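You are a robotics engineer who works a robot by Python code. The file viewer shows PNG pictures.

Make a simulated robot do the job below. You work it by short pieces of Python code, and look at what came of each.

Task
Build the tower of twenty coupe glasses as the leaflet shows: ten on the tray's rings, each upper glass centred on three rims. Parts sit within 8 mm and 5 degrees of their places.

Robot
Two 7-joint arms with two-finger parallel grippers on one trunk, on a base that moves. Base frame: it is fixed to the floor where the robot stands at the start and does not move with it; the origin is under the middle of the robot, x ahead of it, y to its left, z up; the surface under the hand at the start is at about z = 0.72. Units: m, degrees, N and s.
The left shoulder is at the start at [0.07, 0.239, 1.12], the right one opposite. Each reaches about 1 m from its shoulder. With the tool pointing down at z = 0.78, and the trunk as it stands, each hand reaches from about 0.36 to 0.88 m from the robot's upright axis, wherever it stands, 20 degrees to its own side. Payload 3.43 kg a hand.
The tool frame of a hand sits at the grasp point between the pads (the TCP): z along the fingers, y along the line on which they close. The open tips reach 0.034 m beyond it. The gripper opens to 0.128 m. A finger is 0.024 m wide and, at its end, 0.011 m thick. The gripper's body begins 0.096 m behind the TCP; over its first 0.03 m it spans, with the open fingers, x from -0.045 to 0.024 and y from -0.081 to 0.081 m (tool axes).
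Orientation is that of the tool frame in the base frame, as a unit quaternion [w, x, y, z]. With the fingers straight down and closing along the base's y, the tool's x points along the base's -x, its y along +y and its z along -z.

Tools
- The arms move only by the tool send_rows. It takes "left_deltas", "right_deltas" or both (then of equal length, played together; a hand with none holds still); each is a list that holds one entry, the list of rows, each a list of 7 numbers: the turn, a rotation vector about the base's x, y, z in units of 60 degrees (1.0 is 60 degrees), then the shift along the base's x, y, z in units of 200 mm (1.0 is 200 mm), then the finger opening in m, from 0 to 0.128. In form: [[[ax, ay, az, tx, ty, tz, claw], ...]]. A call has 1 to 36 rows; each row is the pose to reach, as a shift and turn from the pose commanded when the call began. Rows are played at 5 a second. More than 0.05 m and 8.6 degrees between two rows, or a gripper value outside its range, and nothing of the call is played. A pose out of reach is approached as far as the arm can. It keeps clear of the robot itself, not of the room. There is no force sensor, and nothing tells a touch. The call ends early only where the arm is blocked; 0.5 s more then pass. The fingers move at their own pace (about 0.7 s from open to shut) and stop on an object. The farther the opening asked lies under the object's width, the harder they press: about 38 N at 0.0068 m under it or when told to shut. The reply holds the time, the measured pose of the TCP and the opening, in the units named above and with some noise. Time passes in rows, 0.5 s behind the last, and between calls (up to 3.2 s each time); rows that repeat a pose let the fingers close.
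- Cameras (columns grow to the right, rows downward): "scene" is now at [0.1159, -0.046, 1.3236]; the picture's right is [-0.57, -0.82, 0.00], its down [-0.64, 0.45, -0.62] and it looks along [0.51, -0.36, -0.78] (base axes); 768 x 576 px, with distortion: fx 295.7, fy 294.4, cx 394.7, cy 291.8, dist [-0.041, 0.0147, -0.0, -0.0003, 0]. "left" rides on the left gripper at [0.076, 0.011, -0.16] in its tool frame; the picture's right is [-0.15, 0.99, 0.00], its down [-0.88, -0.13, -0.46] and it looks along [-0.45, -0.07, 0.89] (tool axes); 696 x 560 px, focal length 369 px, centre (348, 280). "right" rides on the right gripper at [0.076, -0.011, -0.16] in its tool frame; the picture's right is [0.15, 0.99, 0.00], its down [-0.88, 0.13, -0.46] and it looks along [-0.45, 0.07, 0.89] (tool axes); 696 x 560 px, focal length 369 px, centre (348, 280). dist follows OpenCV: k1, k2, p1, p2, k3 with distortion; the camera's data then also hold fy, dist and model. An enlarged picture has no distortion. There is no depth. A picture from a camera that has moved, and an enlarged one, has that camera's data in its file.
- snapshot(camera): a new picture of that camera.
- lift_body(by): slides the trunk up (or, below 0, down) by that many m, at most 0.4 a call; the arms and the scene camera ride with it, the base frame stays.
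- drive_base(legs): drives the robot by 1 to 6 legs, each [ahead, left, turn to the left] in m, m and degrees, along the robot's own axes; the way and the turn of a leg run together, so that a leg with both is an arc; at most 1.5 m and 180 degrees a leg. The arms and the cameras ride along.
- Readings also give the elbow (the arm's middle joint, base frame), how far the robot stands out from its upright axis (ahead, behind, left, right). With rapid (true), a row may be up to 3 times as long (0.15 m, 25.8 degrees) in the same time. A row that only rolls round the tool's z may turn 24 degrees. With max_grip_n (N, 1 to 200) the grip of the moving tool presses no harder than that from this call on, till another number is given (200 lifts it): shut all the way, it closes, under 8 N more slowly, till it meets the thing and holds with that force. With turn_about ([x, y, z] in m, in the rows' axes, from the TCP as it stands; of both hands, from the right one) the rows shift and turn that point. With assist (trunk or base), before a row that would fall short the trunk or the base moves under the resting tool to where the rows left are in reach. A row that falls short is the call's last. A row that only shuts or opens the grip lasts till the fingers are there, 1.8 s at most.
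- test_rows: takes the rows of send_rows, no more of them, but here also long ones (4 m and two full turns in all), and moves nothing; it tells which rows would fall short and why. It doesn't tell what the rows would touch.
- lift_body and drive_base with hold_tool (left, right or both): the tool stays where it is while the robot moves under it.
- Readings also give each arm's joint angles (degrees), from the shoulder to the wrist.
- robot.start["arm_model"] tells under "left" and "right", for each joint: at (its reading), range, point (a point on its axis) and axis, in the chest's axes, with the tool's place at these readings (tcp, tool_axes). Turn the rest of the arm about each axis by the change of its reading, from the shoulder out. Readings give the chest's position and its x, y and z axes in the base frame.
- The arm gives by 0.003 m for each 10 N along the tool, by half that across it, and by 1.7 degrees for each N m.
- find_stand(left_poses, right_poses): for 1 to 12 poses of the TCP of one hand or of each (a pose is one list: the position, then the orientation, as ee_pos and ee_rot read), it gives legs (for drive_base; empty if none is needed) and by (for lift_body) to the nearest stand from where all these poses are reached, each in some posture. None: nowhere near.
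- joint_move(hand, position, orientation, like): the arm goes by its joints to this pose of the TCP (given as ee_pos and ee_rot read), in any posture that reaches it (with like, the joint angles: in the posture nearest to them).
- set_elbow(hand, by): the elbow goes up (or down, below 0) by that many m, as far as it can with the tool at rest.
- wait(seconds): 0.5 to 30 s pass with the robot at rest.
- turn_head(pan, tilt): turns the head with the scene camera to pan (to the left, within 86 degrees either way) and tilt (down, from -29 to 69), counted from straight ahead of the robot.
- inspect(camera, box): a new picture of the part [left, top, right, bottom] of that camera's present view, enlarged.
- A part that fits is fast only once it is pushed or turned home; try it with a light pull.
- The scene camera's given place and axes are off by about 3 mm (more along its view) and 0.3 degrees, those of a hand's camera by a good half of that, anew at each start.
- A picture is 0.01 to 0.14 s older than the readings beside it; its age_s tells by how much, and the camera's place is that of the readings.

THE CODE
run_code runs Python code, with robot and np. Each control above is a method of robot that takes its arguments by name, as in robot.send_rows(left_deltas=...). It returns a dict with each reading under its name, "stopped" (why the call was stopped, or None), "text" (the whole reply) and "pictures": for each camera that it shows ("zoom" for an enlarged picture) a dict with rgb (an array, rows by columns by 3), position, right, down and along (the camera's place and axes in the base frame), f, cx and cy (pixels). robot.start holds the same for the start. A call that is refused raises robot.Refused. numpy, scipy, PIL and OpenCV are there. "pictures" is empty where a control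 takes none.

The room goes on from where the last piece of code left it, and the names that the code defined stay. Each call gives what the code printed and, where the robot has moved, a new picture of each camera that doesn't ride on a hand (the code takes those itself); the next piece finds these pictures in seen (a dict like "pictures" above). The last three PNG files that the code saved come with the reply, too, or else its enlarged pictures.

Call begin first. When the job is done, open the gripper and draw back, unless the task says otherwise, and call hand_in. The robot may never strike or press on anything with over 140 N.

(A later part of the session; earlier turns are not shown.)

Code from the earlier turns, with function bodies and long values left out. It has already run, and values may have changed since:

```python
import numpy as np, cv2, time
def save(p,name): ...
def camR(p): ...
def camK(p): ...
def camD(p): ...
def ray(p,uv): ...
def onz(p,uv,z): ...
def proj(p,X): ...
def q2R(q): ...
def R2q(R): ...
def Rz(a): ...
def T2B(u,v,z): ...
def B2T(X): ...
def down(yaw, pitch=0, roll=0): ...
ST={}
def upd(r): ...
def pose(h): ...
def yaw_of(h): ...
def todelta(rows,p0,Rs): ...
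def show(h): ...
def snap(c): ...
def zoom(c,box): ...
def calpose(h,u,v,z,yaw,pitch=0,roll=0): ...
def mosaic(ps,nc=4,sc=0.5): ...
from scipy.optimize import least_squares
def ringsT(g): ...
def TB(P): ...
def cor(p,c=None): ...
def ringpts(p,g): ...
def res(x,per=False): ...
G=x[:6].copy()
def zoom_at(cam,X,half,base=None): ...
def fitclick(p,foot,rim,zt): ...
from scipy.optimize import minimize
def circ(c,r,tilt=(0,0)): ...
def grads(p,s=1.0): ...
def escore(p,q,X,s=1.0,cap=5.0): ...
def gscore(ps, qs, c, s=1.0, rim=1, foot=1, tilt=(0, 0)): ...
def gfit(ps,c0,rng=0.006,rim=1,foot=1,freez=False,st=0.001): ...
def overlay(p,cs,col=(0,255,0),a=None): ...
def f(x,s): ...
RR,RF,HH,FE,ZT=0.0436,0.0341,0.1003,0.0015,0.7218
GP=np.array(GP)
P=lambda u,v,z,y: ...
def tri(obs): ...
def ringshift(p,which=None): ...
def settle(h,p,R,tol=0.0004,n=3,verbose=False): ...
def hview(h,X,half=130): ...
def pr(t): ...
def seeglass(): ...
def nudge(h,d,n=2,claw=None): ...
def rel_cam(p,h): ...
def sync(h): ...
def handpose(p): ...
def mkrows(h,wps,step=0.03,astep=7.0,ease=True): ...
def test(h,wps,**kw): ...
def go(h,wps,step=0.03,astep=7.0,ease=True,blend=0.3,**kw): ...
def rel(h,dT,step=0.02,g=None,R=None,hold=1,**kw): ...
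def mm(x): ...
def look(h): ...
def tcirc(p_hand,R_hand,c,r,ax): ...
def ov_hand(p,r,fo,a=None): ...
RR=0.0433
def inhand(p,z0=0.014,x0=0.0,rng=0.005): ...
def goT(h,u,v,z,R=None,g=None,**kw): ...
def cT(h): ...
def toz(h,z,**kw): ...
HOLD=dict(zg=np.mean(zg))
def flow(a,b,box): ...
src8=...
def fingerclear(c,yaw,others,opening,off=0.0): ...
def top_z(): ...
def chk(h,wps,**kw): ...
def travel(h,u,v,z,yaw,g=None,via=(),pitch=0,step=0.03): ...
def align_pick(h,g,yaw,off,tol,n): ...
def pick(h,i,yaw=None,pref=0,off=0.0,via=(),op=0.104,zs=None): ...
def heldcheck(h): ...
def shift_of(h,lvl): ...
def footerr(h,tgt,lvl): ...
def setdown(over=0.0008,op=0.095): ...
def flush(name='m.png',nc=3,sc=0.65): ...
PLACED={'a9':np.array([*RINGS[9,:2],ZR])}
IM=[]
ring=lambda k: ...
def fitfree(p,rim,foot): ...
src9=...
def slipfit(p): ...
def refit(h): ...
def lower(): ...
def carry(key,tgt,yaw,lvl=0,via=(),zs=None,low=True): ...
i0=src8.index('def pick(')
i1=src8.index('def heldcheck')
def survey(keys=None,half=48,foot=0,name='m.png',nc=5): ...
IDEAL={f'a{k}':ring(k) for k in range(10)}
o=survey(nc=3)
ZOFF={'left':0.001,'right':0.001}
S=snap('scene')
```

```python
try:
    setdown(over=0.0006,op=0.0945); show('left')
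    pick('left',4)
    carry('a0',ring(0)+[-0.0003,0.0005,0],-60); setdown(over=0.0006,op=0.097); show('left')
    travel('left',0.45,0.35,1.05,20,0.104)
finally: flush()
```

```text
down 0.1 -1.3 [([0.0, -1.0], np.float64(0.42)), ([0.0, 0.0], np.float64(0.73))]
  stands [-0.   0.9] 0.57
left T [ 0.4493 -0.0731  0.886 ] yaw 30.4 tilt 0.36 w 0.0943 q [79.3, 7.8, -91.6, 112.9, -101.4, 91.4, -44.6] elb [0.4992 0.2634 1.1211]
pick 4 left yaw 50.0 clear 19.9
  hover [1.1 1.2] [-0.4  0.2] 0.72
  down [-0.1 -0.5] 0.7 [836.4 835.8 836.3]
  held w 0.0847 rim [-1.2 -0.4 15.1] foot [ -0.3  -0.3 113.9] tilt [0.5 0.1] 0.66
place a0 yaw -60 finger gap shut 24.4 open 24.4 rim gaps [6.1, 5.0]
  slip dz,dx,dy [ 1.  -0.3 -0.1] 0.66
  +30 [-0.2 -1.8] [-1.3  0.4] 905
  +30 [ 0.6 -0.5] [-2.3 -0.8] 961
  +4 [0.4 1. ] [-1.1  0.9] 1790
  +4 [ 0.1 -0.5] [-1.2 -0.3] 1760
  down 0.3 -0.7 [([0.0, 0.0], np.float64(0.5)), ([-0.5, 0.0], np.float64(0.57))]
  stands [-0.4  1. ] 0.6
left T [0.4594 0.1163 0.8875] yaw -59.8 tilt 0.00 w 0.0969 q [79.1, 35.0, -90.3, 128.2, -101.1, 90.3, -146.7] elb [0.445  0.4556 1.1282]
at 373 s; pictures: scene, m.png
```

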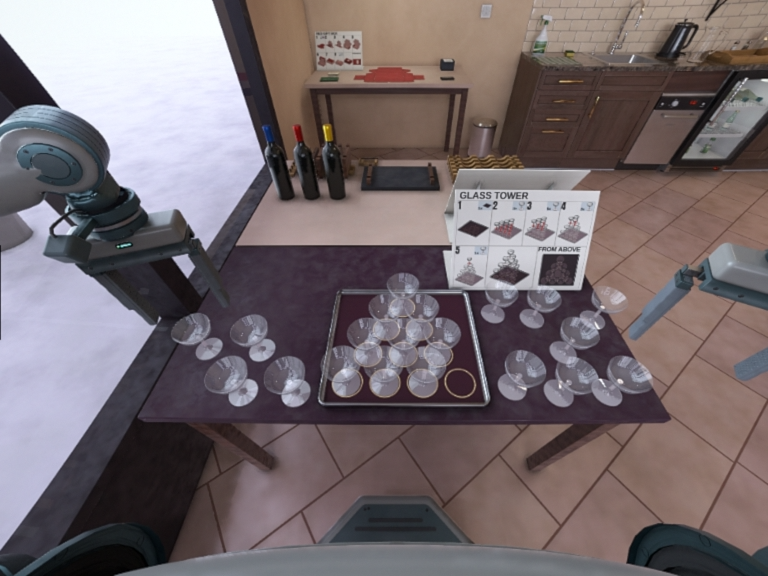

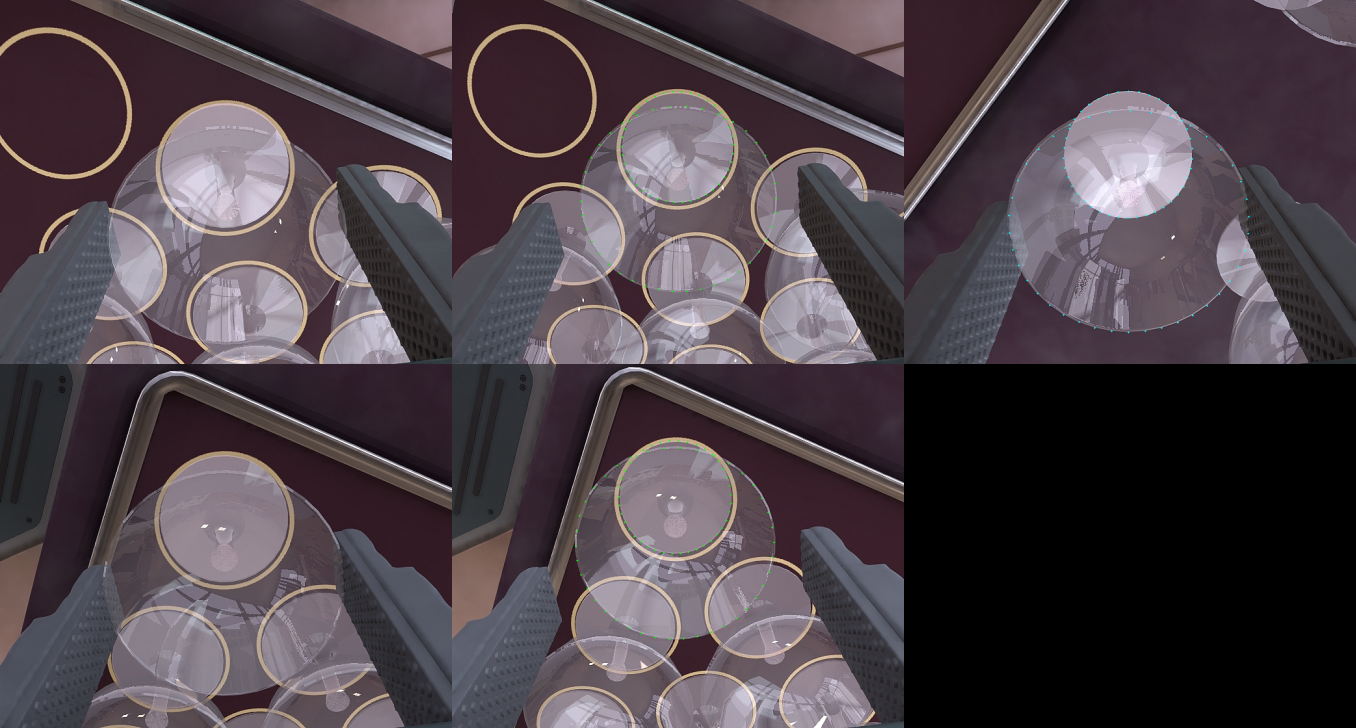

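```python
try:
    pick('right',19,pref=-60,op=0.11)
    S=snap('scene'); IM.append(np.asarray(zoom_at('scene',T2B(*GP[19,:2],0.81),45,S)['rgb'])); show('right')
    print([(mm(c),round(s,2)) for c,s in fitfree(HOLD['pic'],HOLD['rim'],HOLD['foot'])])
finally: flush(nc=2,sc=1)
```

```text
pick 19 right yaw -60.0 clear 31.1
  hover [ 3.5 -1.4] [ 1.6 -1.2] 0.67
  down [-0.4  0.2] 0.56 [836.8 835.3 836.5]
  held w 0.0875 rim [-1.2  1.4 15.1] foot [ -0.8   0.9 113.9] tilt [ 0.2 -0.3] 0.67
right T [ 0.678  -0.2901  0.8524] yaw -59.9 tilt 0.26 w 0.0875 q [83.9, 41.3, -98.3, 86.0, -93.9, 77.4, -74.6] elb [ 0.4199 -0.4996  1.1669]
[(array([-1.6,  1.5, 16.4]), np.float64(0.61)), (array([ -1.7,   1. , 117. ]), np.float64(0.83))]
at 386 s; pictures: scene, m.png
```

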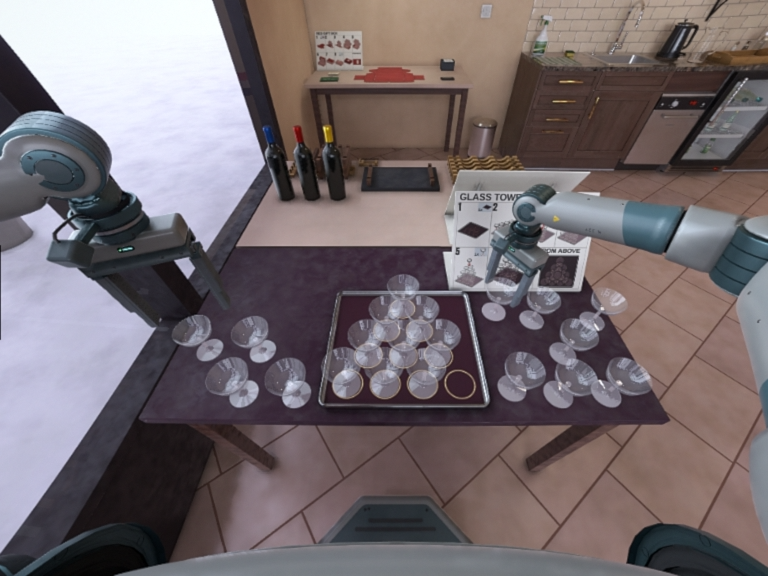

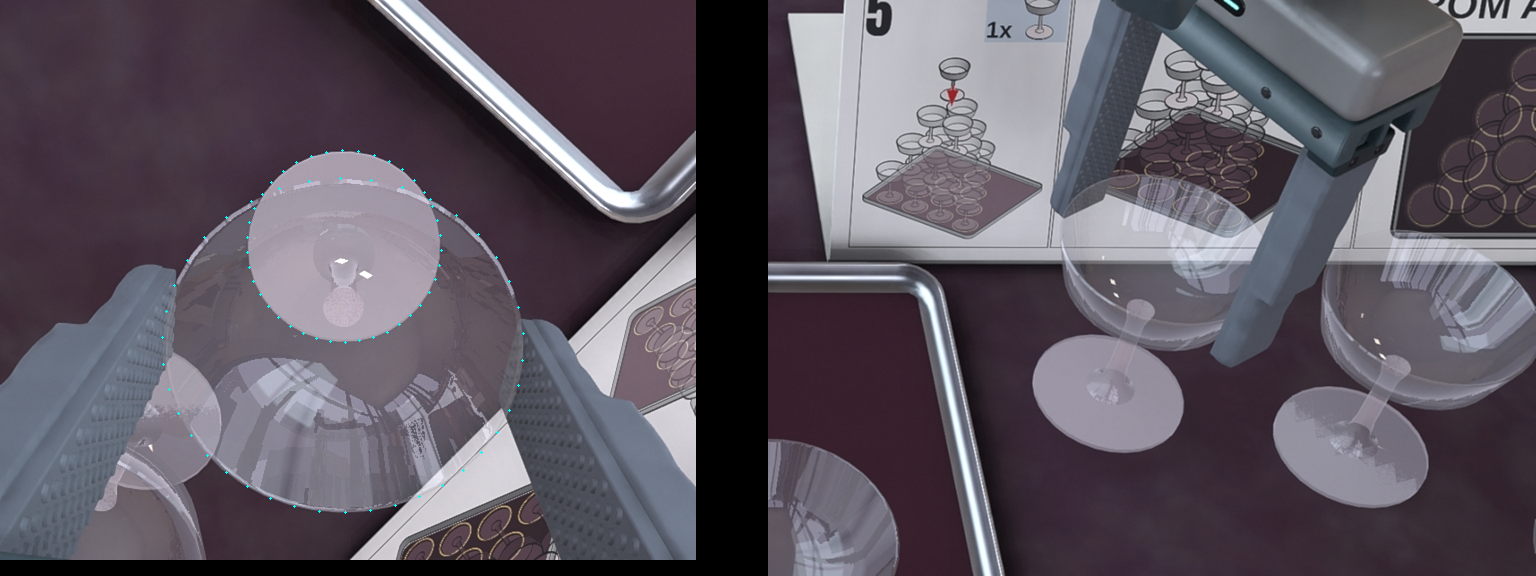

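```python
CY={'left':-0.0004,'right':0.0012}
def ringz(p):
    uv,k=ringpts(p,G); C=ringsT(G); q=cor(p)
    def f(d):
        X=B2T(onz(q,uv,G[2]+d[2])); return np.linalg.norm(X[:,:2]-C[k,:2]-d[:2],axis=1)-G[5]
    return least_squares(f,[0,0,0],loss='soft_l1',f_scale=0.001,x_scale=1e-3).x
try:
    carry('a3',ring(3)+[-0.0005,-0.0008,0],-120)
    h='right'; tgt=HOLD['tgt']; zb=HOLD['zb']
    for dz in (0.004,0.003,0.002,0.001,0.0):
        toz(h,tgt[2]+zb+dz,blend=0); z=look(h); b=snap(h)
        rz=ringz(b); hz=B2T(handpose(b)[0])[2]
        a=np.asarray(z['rgb']).astype(float)
        print(dz,'read',mm(B2T(pose(h)[0])[2]-zb-tgt[2]),mm(hz-zb-tgt[2]),'ring dz',mm(rz[2]),'visual gap',mm(hz-zb-tgt[2]-rz[2]),'foot level',np.round(a[160:175,320:370].mean()/a[20:60,300:400].mean(),2))
        IM.append(np.asarray(z['rgb'])[100:400,190:500])
finally: flush(nc=3,sc=1)
```

```text
place a3 yaw -120 finger gap shut 23.2 open 23.3 rim gaps [7.7, 5.6]
  slip dz,dx,dy [-0.1  0.  -0. ] 0.7
  +30 [0.3 0.7] [ 0.9 -2. ] 3239
  +4 [-0.4  0.8] [ 0.4 -0.9] 3727
0.004 read 2.7 3.3 ring dz 0.6 visual gap 2.6 foot level 1.51
0.003 read 2.7 3.4 ring dz 0.7 visual gap 2.6 foot level 1.56
0.002 read 1.9 2.3 ring dz 1.0 visual gap 1.3 foot level 1.53
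0.001 read 1.0 0.8 ring dz -0.1 visual gap 0.8 foot level 1.21
0.0 read 1.4 0.2 ring dz -0.4 visual gap 0.6 foot level 1.18
at 397 s; pictures: scene, m.png
```

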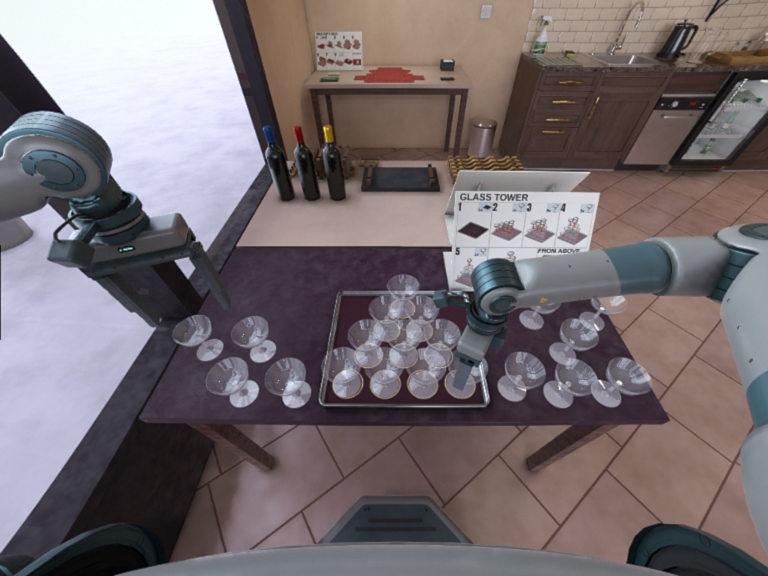

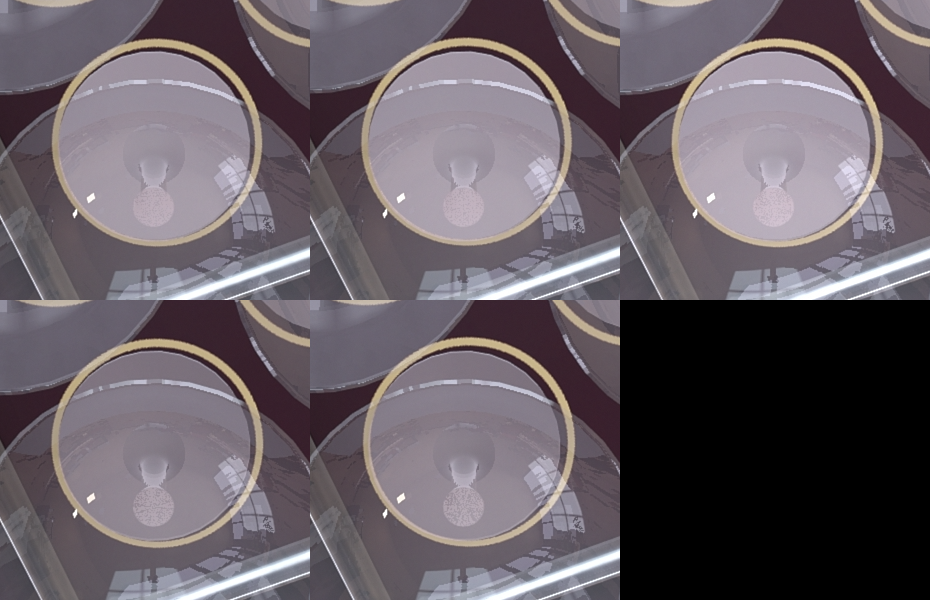

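```python
print(footerr(h,tgt,0))
go(h,[(None,None,0.097),(None,None,0.097)],blend=0); PLACED['a3']=tgt.copy(); HOLD.clear()
rel(h,[0,0,0.045],step=0.012); ZOFF['right']=0.0017
z=look(h); sh,n=ringshift(snap(h)); c,s=gfit([z],tgt+[*sh,0],rng=0.003,foot=0); c[:2]-=sh; print(mm(c-tgt),s); PLACED['a3']=c
travel('right',0.45,-0.38,1.05,-30,0.104)
o=survey()
```

```text
(array([-0.0011,  0.0007]), array([ 0.0001, -0.0017]), 3937)
[-1. -0.  0.] 0.7242541285733474
scene ring shift [-0. -0.] 6464
a9 vs ideal [-0.   0.1] vs kept [0. 0.] 0.67
a7 vs ideal [-0.4 -0.8] vs kept [-0.1  0.1] 0.56
a8 vs ideal [-0.3 -0.8] vs kept [ 0.1 -0.4] 0.57
a5 vs ideal [-0.1  0.1] vs kept [-0.3 -0.3] 0.51
a4 vs ideal [ 0.1 -1. ] vs kept [0.  0.2] 0.58
a6 vs ideal [1.4 1.1] vs kept [ 0.  -0.4] 0.63
a1 vs ideal [-0.8  0.4] vs kept [-0.7 -0. ] 0.54
a2 vs ideal [-2.7 -0.2] vs kept [-0.9 -0.1] 0.56
a0 vs ideal [-1.2  2.2] vs kept [-0.5  0.7] 0.57
a3 vs ideal [-1.9 -0.6] vs kept [-0.4  0.2] 0.58
at 405 s; pictures: scene, m.png
```

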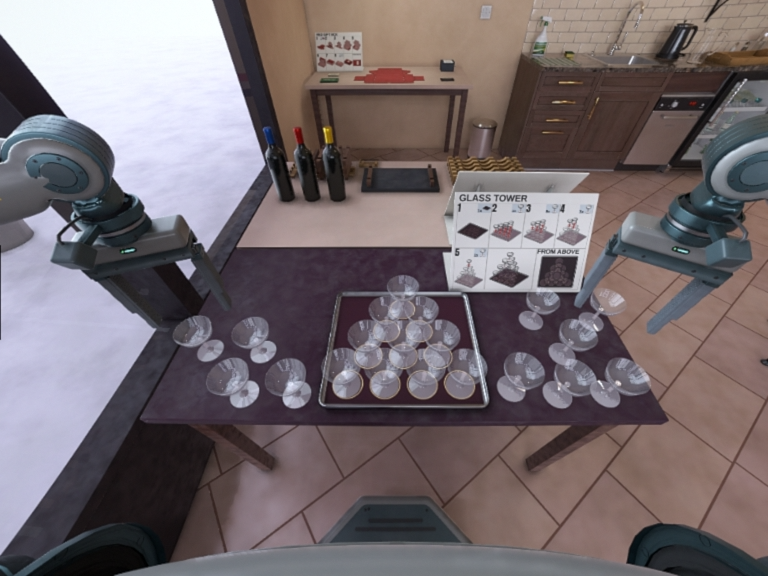

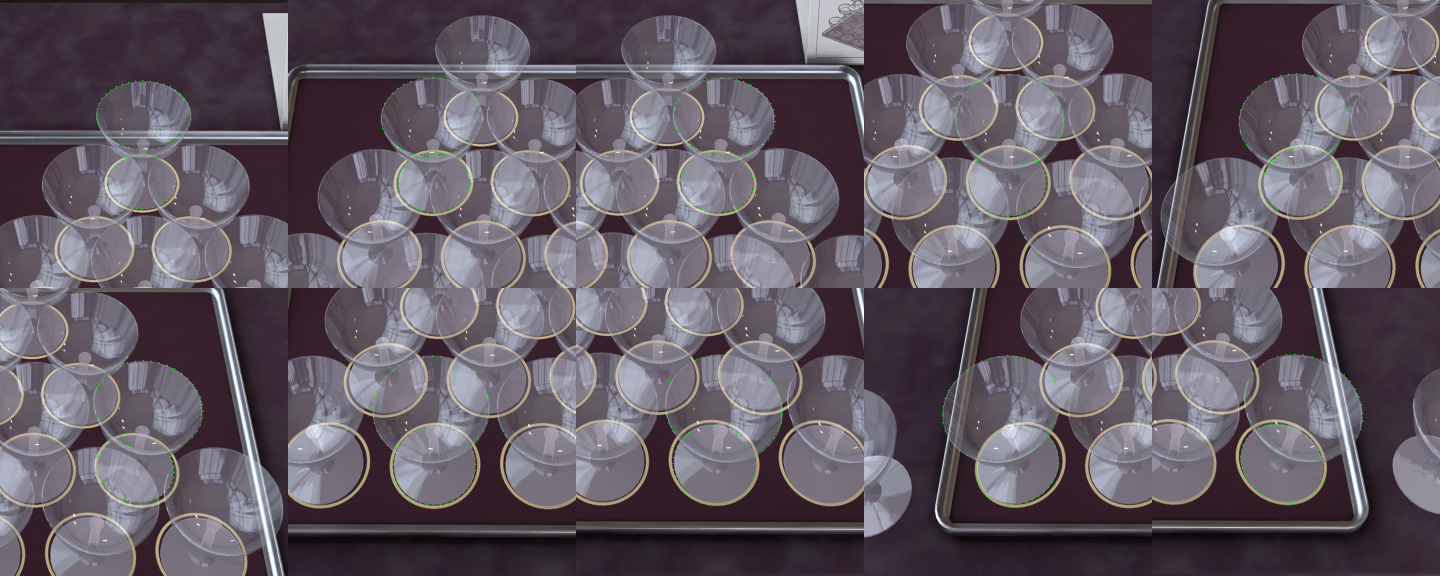

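```python
for k in o: PLACED[k]=(PLACED[k]+o[k])/2
SUP={'b5':('a9','a7','a8'),'b3':('a7','a4','a5'),'b4':('a8','a5','a6'),'b0':('a4','a0','a1'),'b1':('a5','a1','a2'),'b2':('a6','a2','a3'),
     'c2':('b5','b3','b4'),'c0':('b3','b0','b1'),'c1':('b4','b1','b2'),'d':('c2','c0','c1')}
for k,s in SUP.items(): IDEAL[k]=np.mean([IDEAL[j] for j in s],0)+[0,0,HH]
def target(k):
    c=np.mean([PLACED[j] for j in SUP[k]],0)+[0,0,HH]; t=(c+IDEAL[k])/2; t[2]=c[2]; return t
src10='''
BOX2=[140,30,550,360]
def rimshift(h,lvl,pic=None):
    p=zoom(h,BOX2) if pic is None else pic; q=cor(p); tgt=HOLD['tgt']
    cs=[c+[0,0,HH] for c in PLACED.values() if abs(c[2]+HH-tgt[2])<0.02 and np.linalg.norm((c-tgt)[:2])<0.115]
    f=lambda d,s:-np.mean([escore(p,q,circ(c+[d[0]*1e-3,d[1]*1e-3,0],RR),s) for c in cs])
    ds=np.arange(-4,4.1,1.0); x=np.array(min(((a,b) for a in ds for b in ds),key=lambda d:f(d,1.6)))
    o=minimize(f,x,args=(1.1,),method='Nelder-Mead',options=dict(initial_simplex=np.vstack([x,x+np.eye(2)*0.5]),xatol=0.03,fatol=1e-4))
    return p,o.x*1e-3,round(-o.fun,2)
def ov_rims(p,sh):
    q=cor(p); a=np.array(p['rgb']).copy(); tgt=HOLD['tgt']
    for c in PLACED.values():
        if abs(c[2]+HH-tgt[2])<0.02 and np.linalg.norm((c-tgt)[:2])<0.115:
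            for u,v in proj(q,circ(c+[*sh,HH],RR))[::3]: cv2.circle(a,(int(round(u)),int(round(v))),1,(0,255,0),-1)
    return a
'''
open('h10.py','w').write(src10); exec(src10)
try:
    pick('right',18,pref=-30)
    carry('b5',target('b5'),0,lvl=1,low=False)
    refit('right')
    p,sh,s=rimshift('right',1); print('rims',mm(sh),s,'rings',mm(ringz(p)),mm(ringz(snap('right'))))
    IM.append(ov_hand(p,HOLD['rim'],HOLD['foot'],ov_rims(p,sh)))
finally: flush(nc=2,sc=1)
```

```text
pick 18 right yaw -30.0 clear 27.4
  hover [ 3.2 -1.5] [0.6 0.3] 0.71
  down [-0.2 -0.2] 0.71 [835.1 836.1 835.8]
  held w 0.0877 rim [-0.2  1.5 15.3] foot [  0.3   1.3 114.1] tilt [ 0.3 -0.2] 0.67
place b5 yaw 0 finger gap shut 1000.0 open 1000.0 rim gaps []
  slip dz,dx,dy [-0.8 -0.4 -0.1] 0.63
rims [1.5 1. ] 0.47 rings [1.  0.5 0. ] [0.8 0.3 0.3]
at 423 s; pictures: scene, m.png
```

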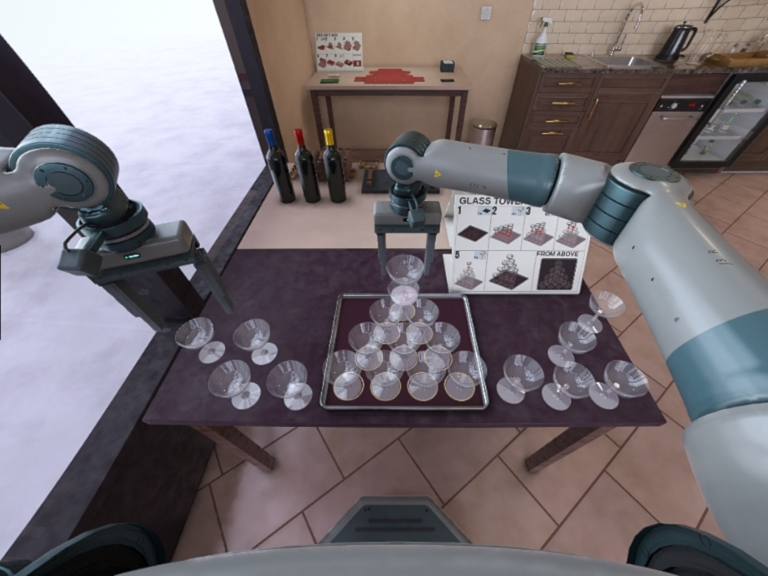

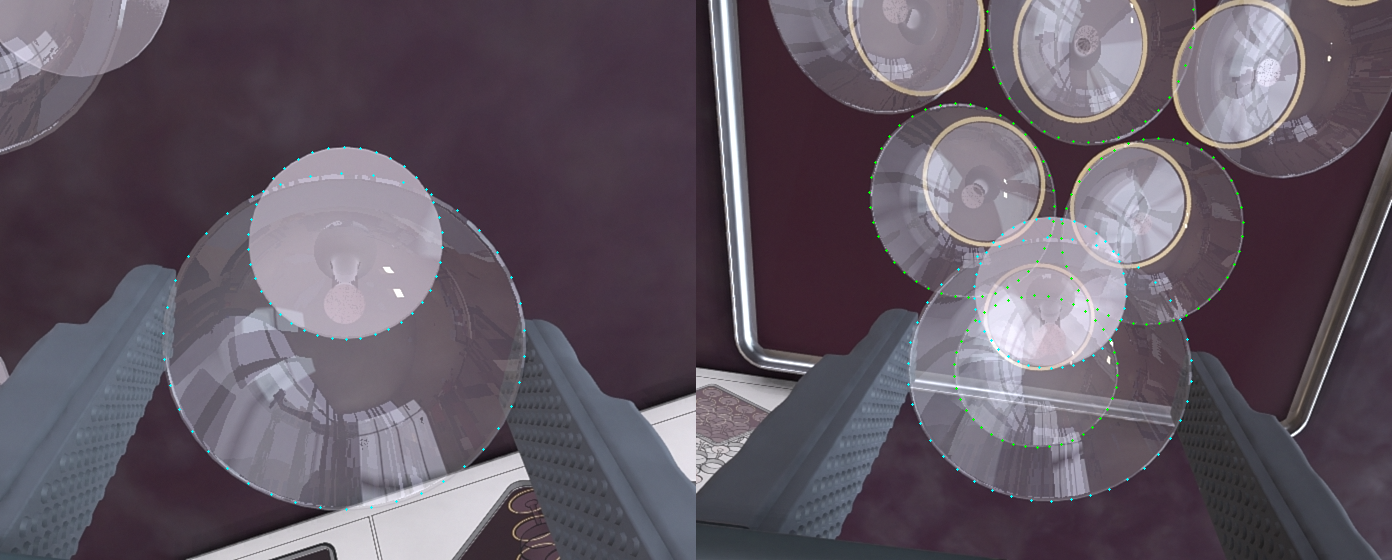

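```python
exec(src9[:src9.index('def lower')].replace("    HOLD.update(rim=HOLD['rim0']","    if d[0]<0: d=np.array([0,d[1]-0.27*d[0],d[2]])\n    HOLD.update(rim=HOLD['rim0']"))
def shift_of(h,lvl):
    b=snap(h); sh,n=ringshift(b)
    if lvl==0: return b,sh,n
    p,s2,s=rimshift(h,lvl)
    if n>1000 and np.linalg.norm(sh-s2)<0.002: return b,(sh+s2)/2,(n,s,mm(s2-sh).tolist())
    print('   rings and rims differ',mm(sh),n,mm(s2),s)
    assert s>0.3 or n>1000
    return b,(s2 if s>0.3 else sh),(n,s)
def vgap(h):
    b=snap(h); rz=ringz(b); hz=B2T(handpose(b)[0])[2]; t=HOLD['zb']+HOLD['tgt'][2]
    return hz-t-rz[2],B2T(pose(h)[0])[2]-t,hz-t,cT(h)[2]-t
h='right'; lower(); tgt=HOLD['tgt']; zb=HOLD['zb']
print('gap visual/read/cam/cmd',mm(vgap(h))); z0_=look(h)
for dz in (0.003,0.002,0.001,0.0,-0.001):
    toz(h,tgt[2]+zb+dz,blend=0); z=look(h)
    print(dz,mm(vgap(h)),flow(z0_,z,(250,480,440,530)),flow(z0_,z,(310,235,380,325)))
save(z,'a.png'); S=snap('scene'); save(zoom_at('scene',T2B(*tgt[:2],0.86),45,S),'b.png')
```

```text
slip dz,dx,dy [-0.8 -0.4 -0.1] 0.62
  +30 [1.1 0.5] [1.2 0.6] (2938, np.float64(0.46), [0.8, 0.6])
  +4 [-1.2  0.7] [0.1 0.4] (3217, np.float64(0.49), [0.6, 0.7])
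  +4 [ 0.9 -0.3] [ 0.5 -0.6] (3217, np.float64(0.47), [0.6, 0.9])
   rings and rims differ [-0.9  0.8] 3171 [0.9 2.1] 0.44
  +4 [-0.9 -0.8] [0.9 2.1] (3171, np.float64(0.44))
   rings and rims differ [-0.8  0.8] 3232 [1.  2.2] 0.44
  +4 [-1.2 -0.7] [1.  2.2] (3232, np.float64(0.44))
gap visual/read/cam/cmd [3.7 6.7 5.4 5.9]
0.003 [1.5 2.8 1.  3. ] [-0.01  0.01  1.  ] [ 0.07 -0.17  1.  ]
0.002 [-0.2  1.6 -2.3  2. ] [-0.    0.02  1.  ] [-0.1   0.06  1.  ]
0.001 [-1.1 -0.3 -0.5  1. ] [-0.04  0.05  1.  ] [-0.18  0.68  0.99]
0.0 [-1.2 -0.4 -0.6  0. ] [0.   0.08 1.  ] [-0.17  0.72  0.99]
-0.001 [-1.6 -0.4 -1.5 -1. ] [0.06 0.08 1.  ] [-0.12  0.72  0.99]
at 429 s; pictures: scene, a.png, b.png
```

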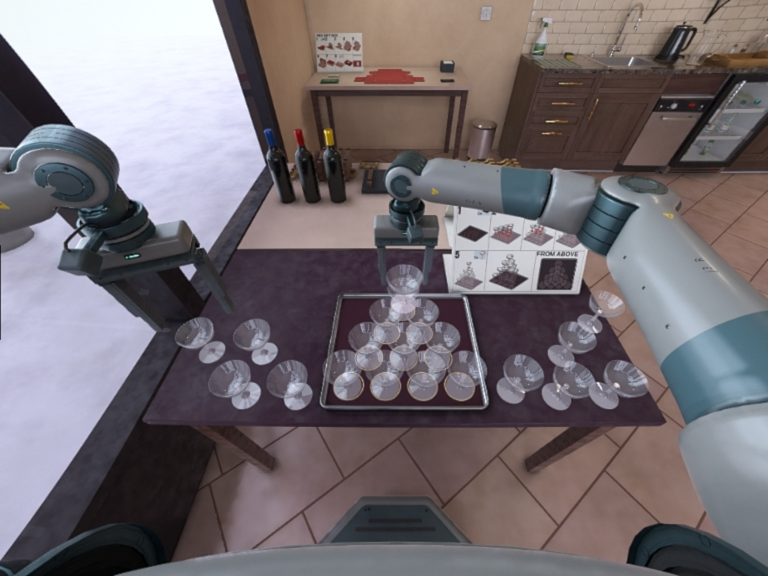

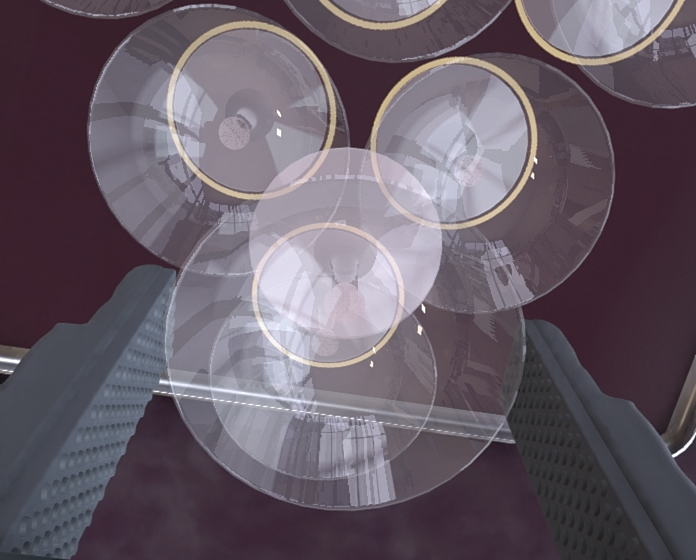

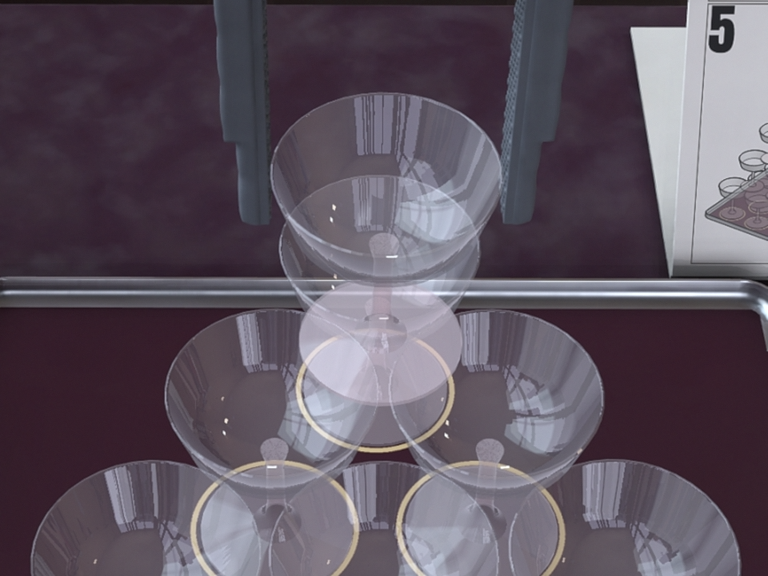

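```python
src11='''
def rimshift(h,lvl,pic=None,dz=0):
    p=zoom(h,BOX2) if pic is None else pic; q=cor(p); tgt=HOLD['tgt']
    cs=[c+[0,0,HH+dz] for c in PLACED.values() if abs(c[2]+HH-tgt[2])<0.02 and np.linalg.norm((c-tgt)[:2])<0.115]
    f=lambda d,s:-np.mean([escore(p,q,circ(c+[d[0]*1e-3,d[1]*1e-3,0],RR),s) for c in cs])
    ds=np.arange(-4,4.1,1.0); x=np.array(min(((a,b) for a in ds for b in ds),key=lambda d:f(d,1.6)))
    o=minimize(f,x,args=(1.1,),method='Nelder-Mead',options=dict(initial_simplex=np.vstack([x,x+np.eye(2)*0.5]),xatol=0.03,fatol=1e-4))
    return p,o.x*1e-3,round(float(-o.fun),2)
LAST={}
def shift_of(h,lvl):
    b=snap(h); p=zoom(h,BOX2); n=len(ringpts(p,G)[0])
    r=ringz(p) if n>1500 else None
    if r is not None and np.abs(r).max()>0.005: print('   ring fit odd',mm(r),n); r=None
    LAST['dz']=0 if r is None else r[2]
    _,s2,s=rimshift(h,lvl,p,LAST['dz']); LAST.update(p=p,sh=s2)
    if r is not None and np.linalg.norm(r[:2]-s2)<0.002: return b,(r[:2]+s2)/2,(n,s,mm(s2-r[:2]).tolist())
    print('   rims alone',None if r is None else mm(r),n,mm(s2),s)
    assert s>0.25 or r is not None
    return b,(s2 if s>0.25 else r[:2]),(n,s)
def release(op=0.097):
    h=HOLD['h']; tgt=HOLD['tgt']
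    go(h,[(None,None,op),(None,None,op)],blend=0)
    PLACED[HOLD['key']]=tgt.copy()
    rel(h,[0,0,0.045],step=0.012)
    z=look(h); b,sh,n=shift_of(h,HOLD['lvl']); s3=np.array([*sh,LAST['dz']]); c,s=gfit([z],tgt+s3,rng=0.003,foot=0)
    IM.append(overlay(z,[c])); c=c-s3; print('  stands',mm(c-tgt)[:2],'vs ideal',mm(c-IDEAL[HOLD['key']])[:2],round(s,2))
    if s>0.45: PLACED[HOLD['key']]=c
    HOLD.clear()
def touch(over=0.001):
    h=HOLD['h']; tgt=HOLD['tgt']; zb=HOLD['zb']
    def gap():
        b=snap(h); t=zb+tgt[2]; g=[B2T(pose(h)[0])[2]-t,B2T(handpose(b)[0])[2]-t,cT(h)[2]-t]
        if len(ringpts(b,G)[0])>1000:
            v=g[1]-ringz(b)[2]+0.0006
            if abs(v-np.mean(g))<0.003: g+=[v,v]
        return np.array(g)
    g=gap(); print('  gap',mm(g)); z0=look(h)
    rel(h,[0,0,-(g.mean()-0.001)],step=0.002,blend=0,ease=False)
    g=gap(); print('  gap',mm(g))
    rel(h,[0,0,-np.clip(g.mean()+over,0.0005,0.0035)],step=0.001,blend=0,ease=False)
    g=gap(); z=look(h); print('  down',mm(g),'foot moved px',flow(z0,z,(310,235,380,325))); IM.append(np.asarray(z['rgb']))
'''
open('h11.py','w').write(src11); exec(src11)
try:
    release()
    travel('right',0.45,-0.38,1.08,-30,0.104)
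    pick('left',3)
    carry('b3',target('b3'),-15,lvl=1); touch()
    S=snap('scene'); IM.append(np.asarray(zoom_at('scene',T2B(*HOLD['tgt'][:2],0.86),50,S)['rgb'])[:560,36:732])
finally: flush(nc=2,sc=1)
```

```text
stands [0.2 1.9] vs ideal [0.1 1.7] 0.62
pick 3 left yaw 0.0 clear 40.1
  hover [-0.1  3. ] [-0.3  1.6] 0.76
  down [0.3 0.2] 0.7 [836.3 834.8 836.2]
  held w 0.0876 rim [-1.1 -0.4 14.7] foot [ -0.8  -0.2 113.5] tilt [0.1 0.1] 0.66
place b3 yaw -15 finger gap shut 36.5 open 38.0 rim gaps [4.1]
  slip dz,dx,dy [0.2 0.1 0.1] 0.61
  +30 [ 0.2 -1.7] [0.1 1.2] (7894, 0.43, [0.2, -0.3])
  +30 [0.3 0.3] [1.1 0.8] (8211, 0.44, [0.1, -0.3])
  +4 [-1.3  2.1] [ 0.2 -0.9] (8033, 0.43, [0.1, -0.1])
  +4 [-0.1 -0.8] [-0.1  1.1] (8479, 0.43, [0.3, -0.3])
  gap [4.7 2.8 4.2 3.3 3.3]
  gap [3.2 1.3 1.6 2.2 2.2]
  down [-0.1 -2.  -1.5 -0.9 -0.9] foot moved px [-0.26  0.27  0.97]
at 460 s; pictures: scene, m.png
```

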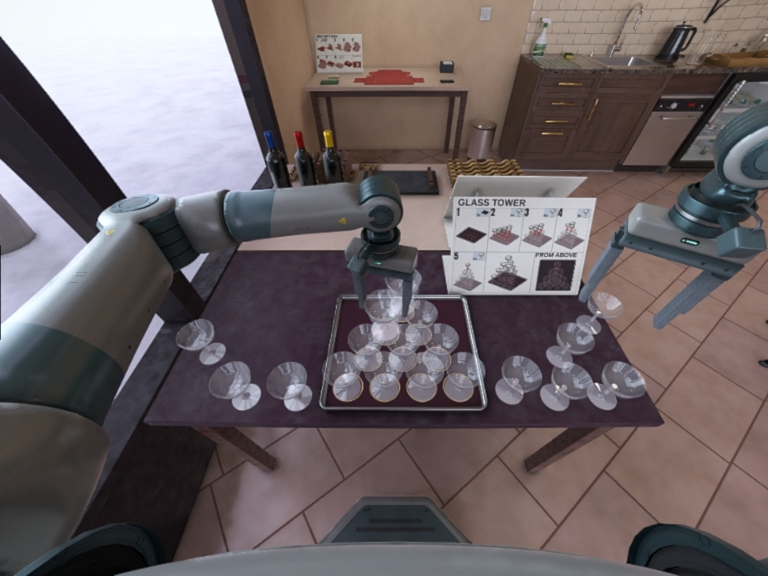

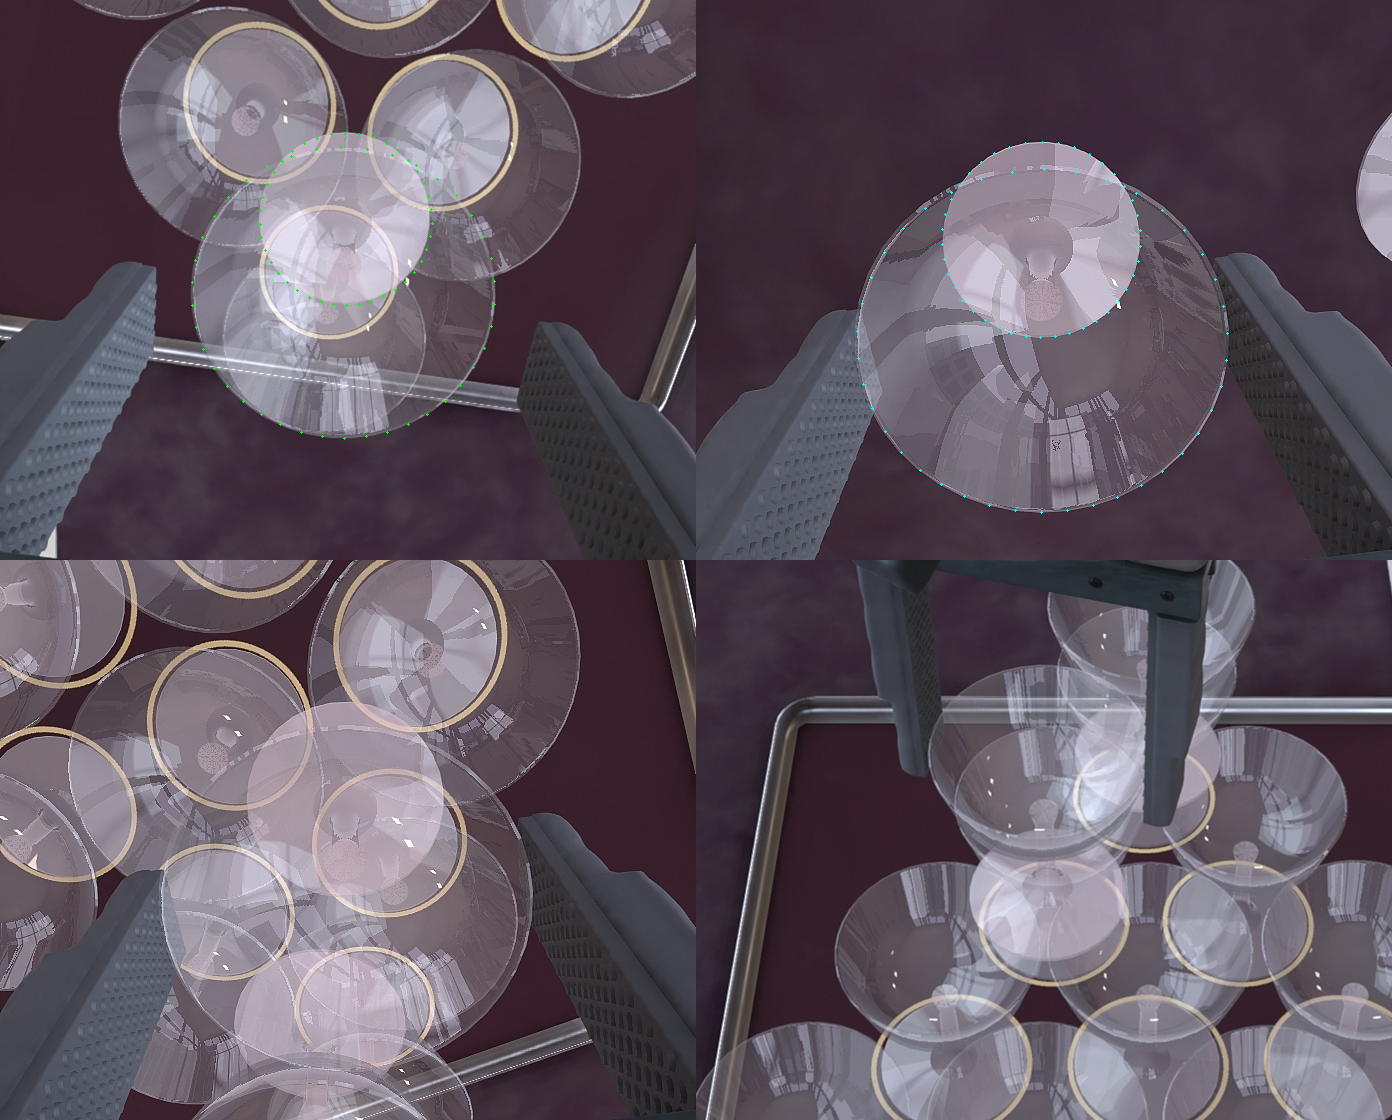

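```python
h='left'; print(mm(vgap(h))); za=look(h)
rel(h,[0,0,-0.0007],blend=0); print(mm(vgap(h)),flow(za,look(h),(310,235,380,325)))
S=snap('scene'); s1=zoom_at('scene',T2B(*HOLD['tgt'][:2],0.86),50,S); cc=proj(cor(s1),T2B(*HOLD['tgt']))[0].astype(int)
go(h,[(None,None,0.097),(None,None,0.097)],blend=0)
s2=zoom_at('scene',T2B(*HOLD['tgt'][:2],0.86),50,S)
print('foot',flow(s1,s2,(cc[0]-60,cc[1]+10,cc[0]+40,cc[1]+70)),'background',flow(s1,s2,(60,120,200,220)))
try:
    release()
    travel('left',0.45,0.35,1.08,20,0.104)
    pick('right',17,pref=-40)
    carry('b4',target('b4')+[0,-0.0003,0],-120,lvl=1); touch(); release()
    travel('right',0.45,-0.38,1.08,-30,0.104)
finally: flush(nc=2,sc=1)
```

```text
[-1.5 -0.1 -2.  -1.5]
[-1.6 -0.2 -2.  -2.2] [ 0.02 -0.28  0.99]
foot [0.01 0.07 0.98] background [-0.01 -0.07  0.98]
  stands [-0.1 -0.4] vs ideal [-0.1 -0.6] 0.56
pick 17 right yaw -40.0 clear 109.9
  hover [ 4.2 -3.1] [0.6 0.4] 0.69
  down [-0.   0.6] 0.66 [835.1 835.7 835.6]
  held w 0.0852 rim [-0.3  2.2 15. ] foot [  0.2   0.9 113.8] tilt [ 0.3 -0.8] 0.63
place b4 yaw -120 finger gap shut 23.8 open 23.8 rim gaps [5.8, 4.4]
  slip dz,dx,dy [ 0.1 -0.2  0. ] 0.56
  +30 [-0.8  1.1] [1.3 0.7] (4579, 0.38, [0.5, -0.4])
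  +4 [ 1.2 -0.4] [1. 0.] (4765, 0.37, [0.5, -0.4])
  +4 [-0.5  0.3] [0.4 1. ] (4432, 0.36, [0.5, -0.6])
  gap [3.7 3.5 3.8 3.4 3.4]
  gap [2.3 1.3 1.3 1.3 1.3]
  down [-1.2 -0.7 -1.2 -0.9 -0.9] foot moved px [ 0.46 -0.18  0.98]
  stands [-1.1 -0.9] vs ideal [-0.9 -1. ] 0.51
at 504 s; pictures: scene, m.png
```

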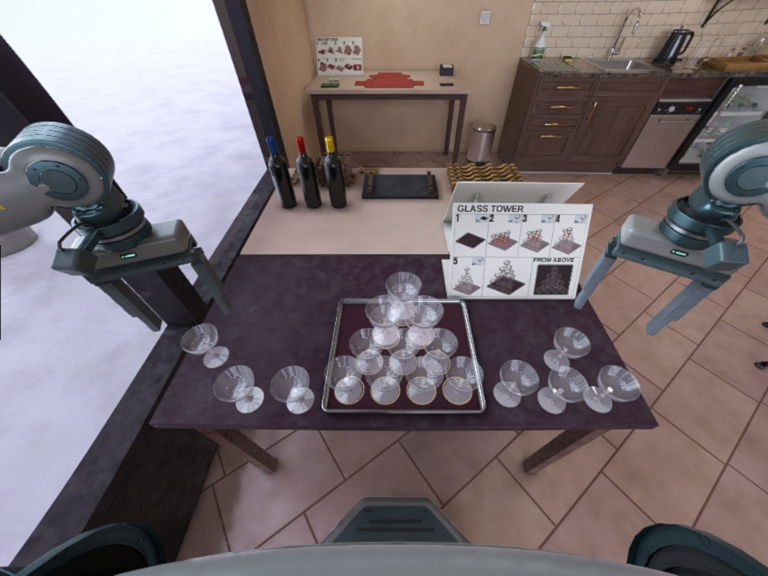

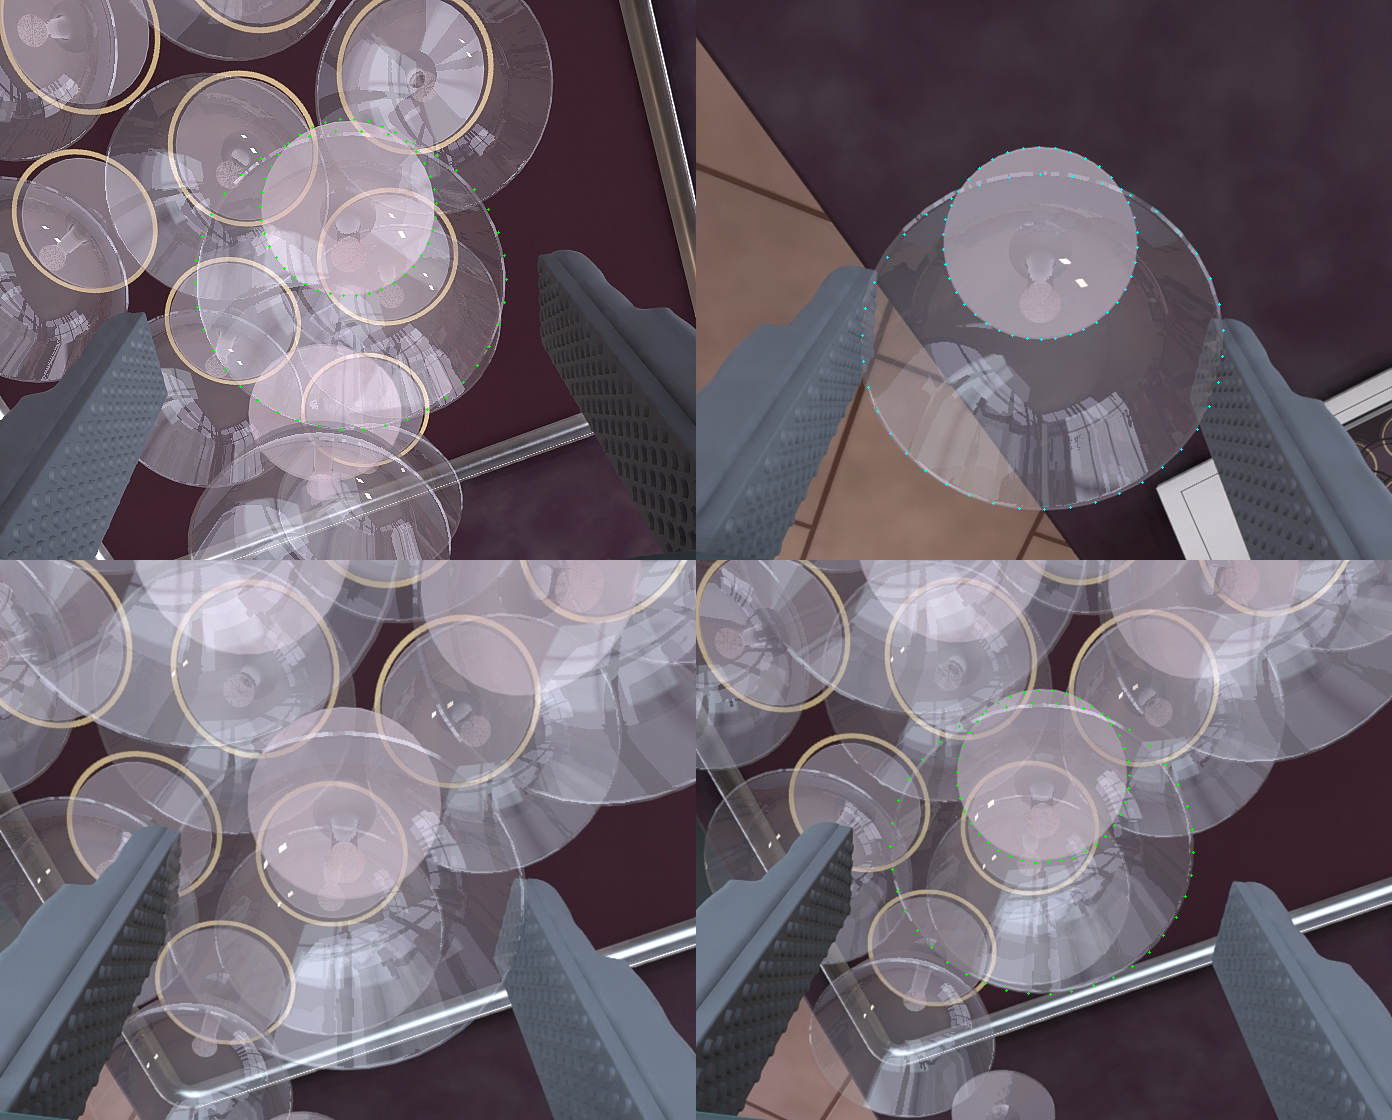

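```python
try:
    pick('left',1)
    carry('b1',target('b1')+[-0.0005,0,0],0,lvl=1); touch(); release(); show('left')
    pick('left',0)
    carry('b0',target('b0')+[-0.0003,0.0003,0],-60,lvl=1); touch(); release(); show('left')
    travel('left',0.45,0.37,1.10,20,0.104)
finally: flush()
```

```text
pick 1 left yaw -10.0 clear 16.9
  hover [-0.5  2.2] [-1.   1.6] 0.74
  down [ 0.4 -0.5] 0.7 [836.5 836.4 836.2]
  held w 0.0856 rim [-0.4 -0.4 15.3] foot [ -1.1  -0.5 114.1] tilt [-0.4 -0.1] 0.68
place b1 yaw 0 finger gap shut 25.0 open 25.0 rim gaps [5.3, 5.5]
  slip dz,dx,dy [ 0.6 -0.4 -0.1] 0.52
  +30 [ 1.7 -0.8] [-0.   0.4] (5839, 0.4, [0.1, -0.2])
  +30 [ 0.1 -0.6] [-0.3  1.1] (5757, 0.4, [0.1, -0.2])
  +4 [-0.6  1.2] [0.4 0.5] (6275, 0.41, [-0.2, -0.4])
  +4 [-0.5  0.6] [-0.1  0.2] (6745, 0.42, [0.1, -0.4])
  gap [3.8 4.  4.  2.9 2.9]
  gap [1.3 0.1 1.4 0.9 0.9]
  down [-0.9 -0.7 -0.5 -0.3 -0.3] foot moved px [0.15 0.73 0.98]
  stands [-1.3  1.2] vs ideal [-2.3  1.2] 0.38
left T [ 0.4827 -0.0224  0.9864] yaw 0.0 tilt 0.11 w 0.0968 q [82.5, 15.0, -86.2, 114.5, -96.1, 94.7, -81.1] elb [0.4983 0.3181 1.2041]
pick 0 left yaw 0.0 clear 87.0
  hover [-2.   2.8] [-0.6  0.1] 0.76
  down [-0.7  0.1] 0.72 [836.6 836.6 836.7]
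  held w 0.0873 rim [-0.5 -0.1 15.5] foot [ -0.5  -0.2 114.3] tilt [-0.  -0.1] 0.66
place b0 yaw -60 finger gap shut 24.4 open 24.5 rim gaps [5.9, 5.3]
  slip dz,dx,dy [ 0.7 -0.1 -0.2] 0.55
  +30 [ 1.8 -2.6] [-1.6  0.8] (2784, 0.41, [-0.0, 0.0])
  +30 [-0.6  0. ] [-0.9 -0. ] (2944, 0.42, [-0.2, -0.1])
  +4 [-0.7  2. ] [-0.1  1.5] (2883, 0.4, [-0.1, 0.0])
  +4 [ 0.4 -1. ] [0.5 0.9] (3357, 0.41, [-0.2, -0.1])
  +4 [ 0.4 -1. ] [0.6 0.9] (2991, 0.4, [-0.2, -0.1])
  +4 [-0.4  0.2] [-1.2  0.9] (3090, 0.41, [-0.2, 0.1])
  gap [2.5 4.1 3.2]
  gap [2.2 2.  0.9]
  down [-0.6 -0.6 -1.8] foot moved px [0.26 0.25 0.93]
  stands [-1.2  1.1] vs ideal [-1.7  1.6] 0.5
left T [0.4833 0.0705 0.9878] yaw -59.9 tilt 0.11 w 0.0972 q [79.2, 27.9, -83.3, 122.3, -97.3, 96.3, -146.6] elb [0.4665 0.4101 1.1894]
at 563 s; pictures: scene, m.png
```

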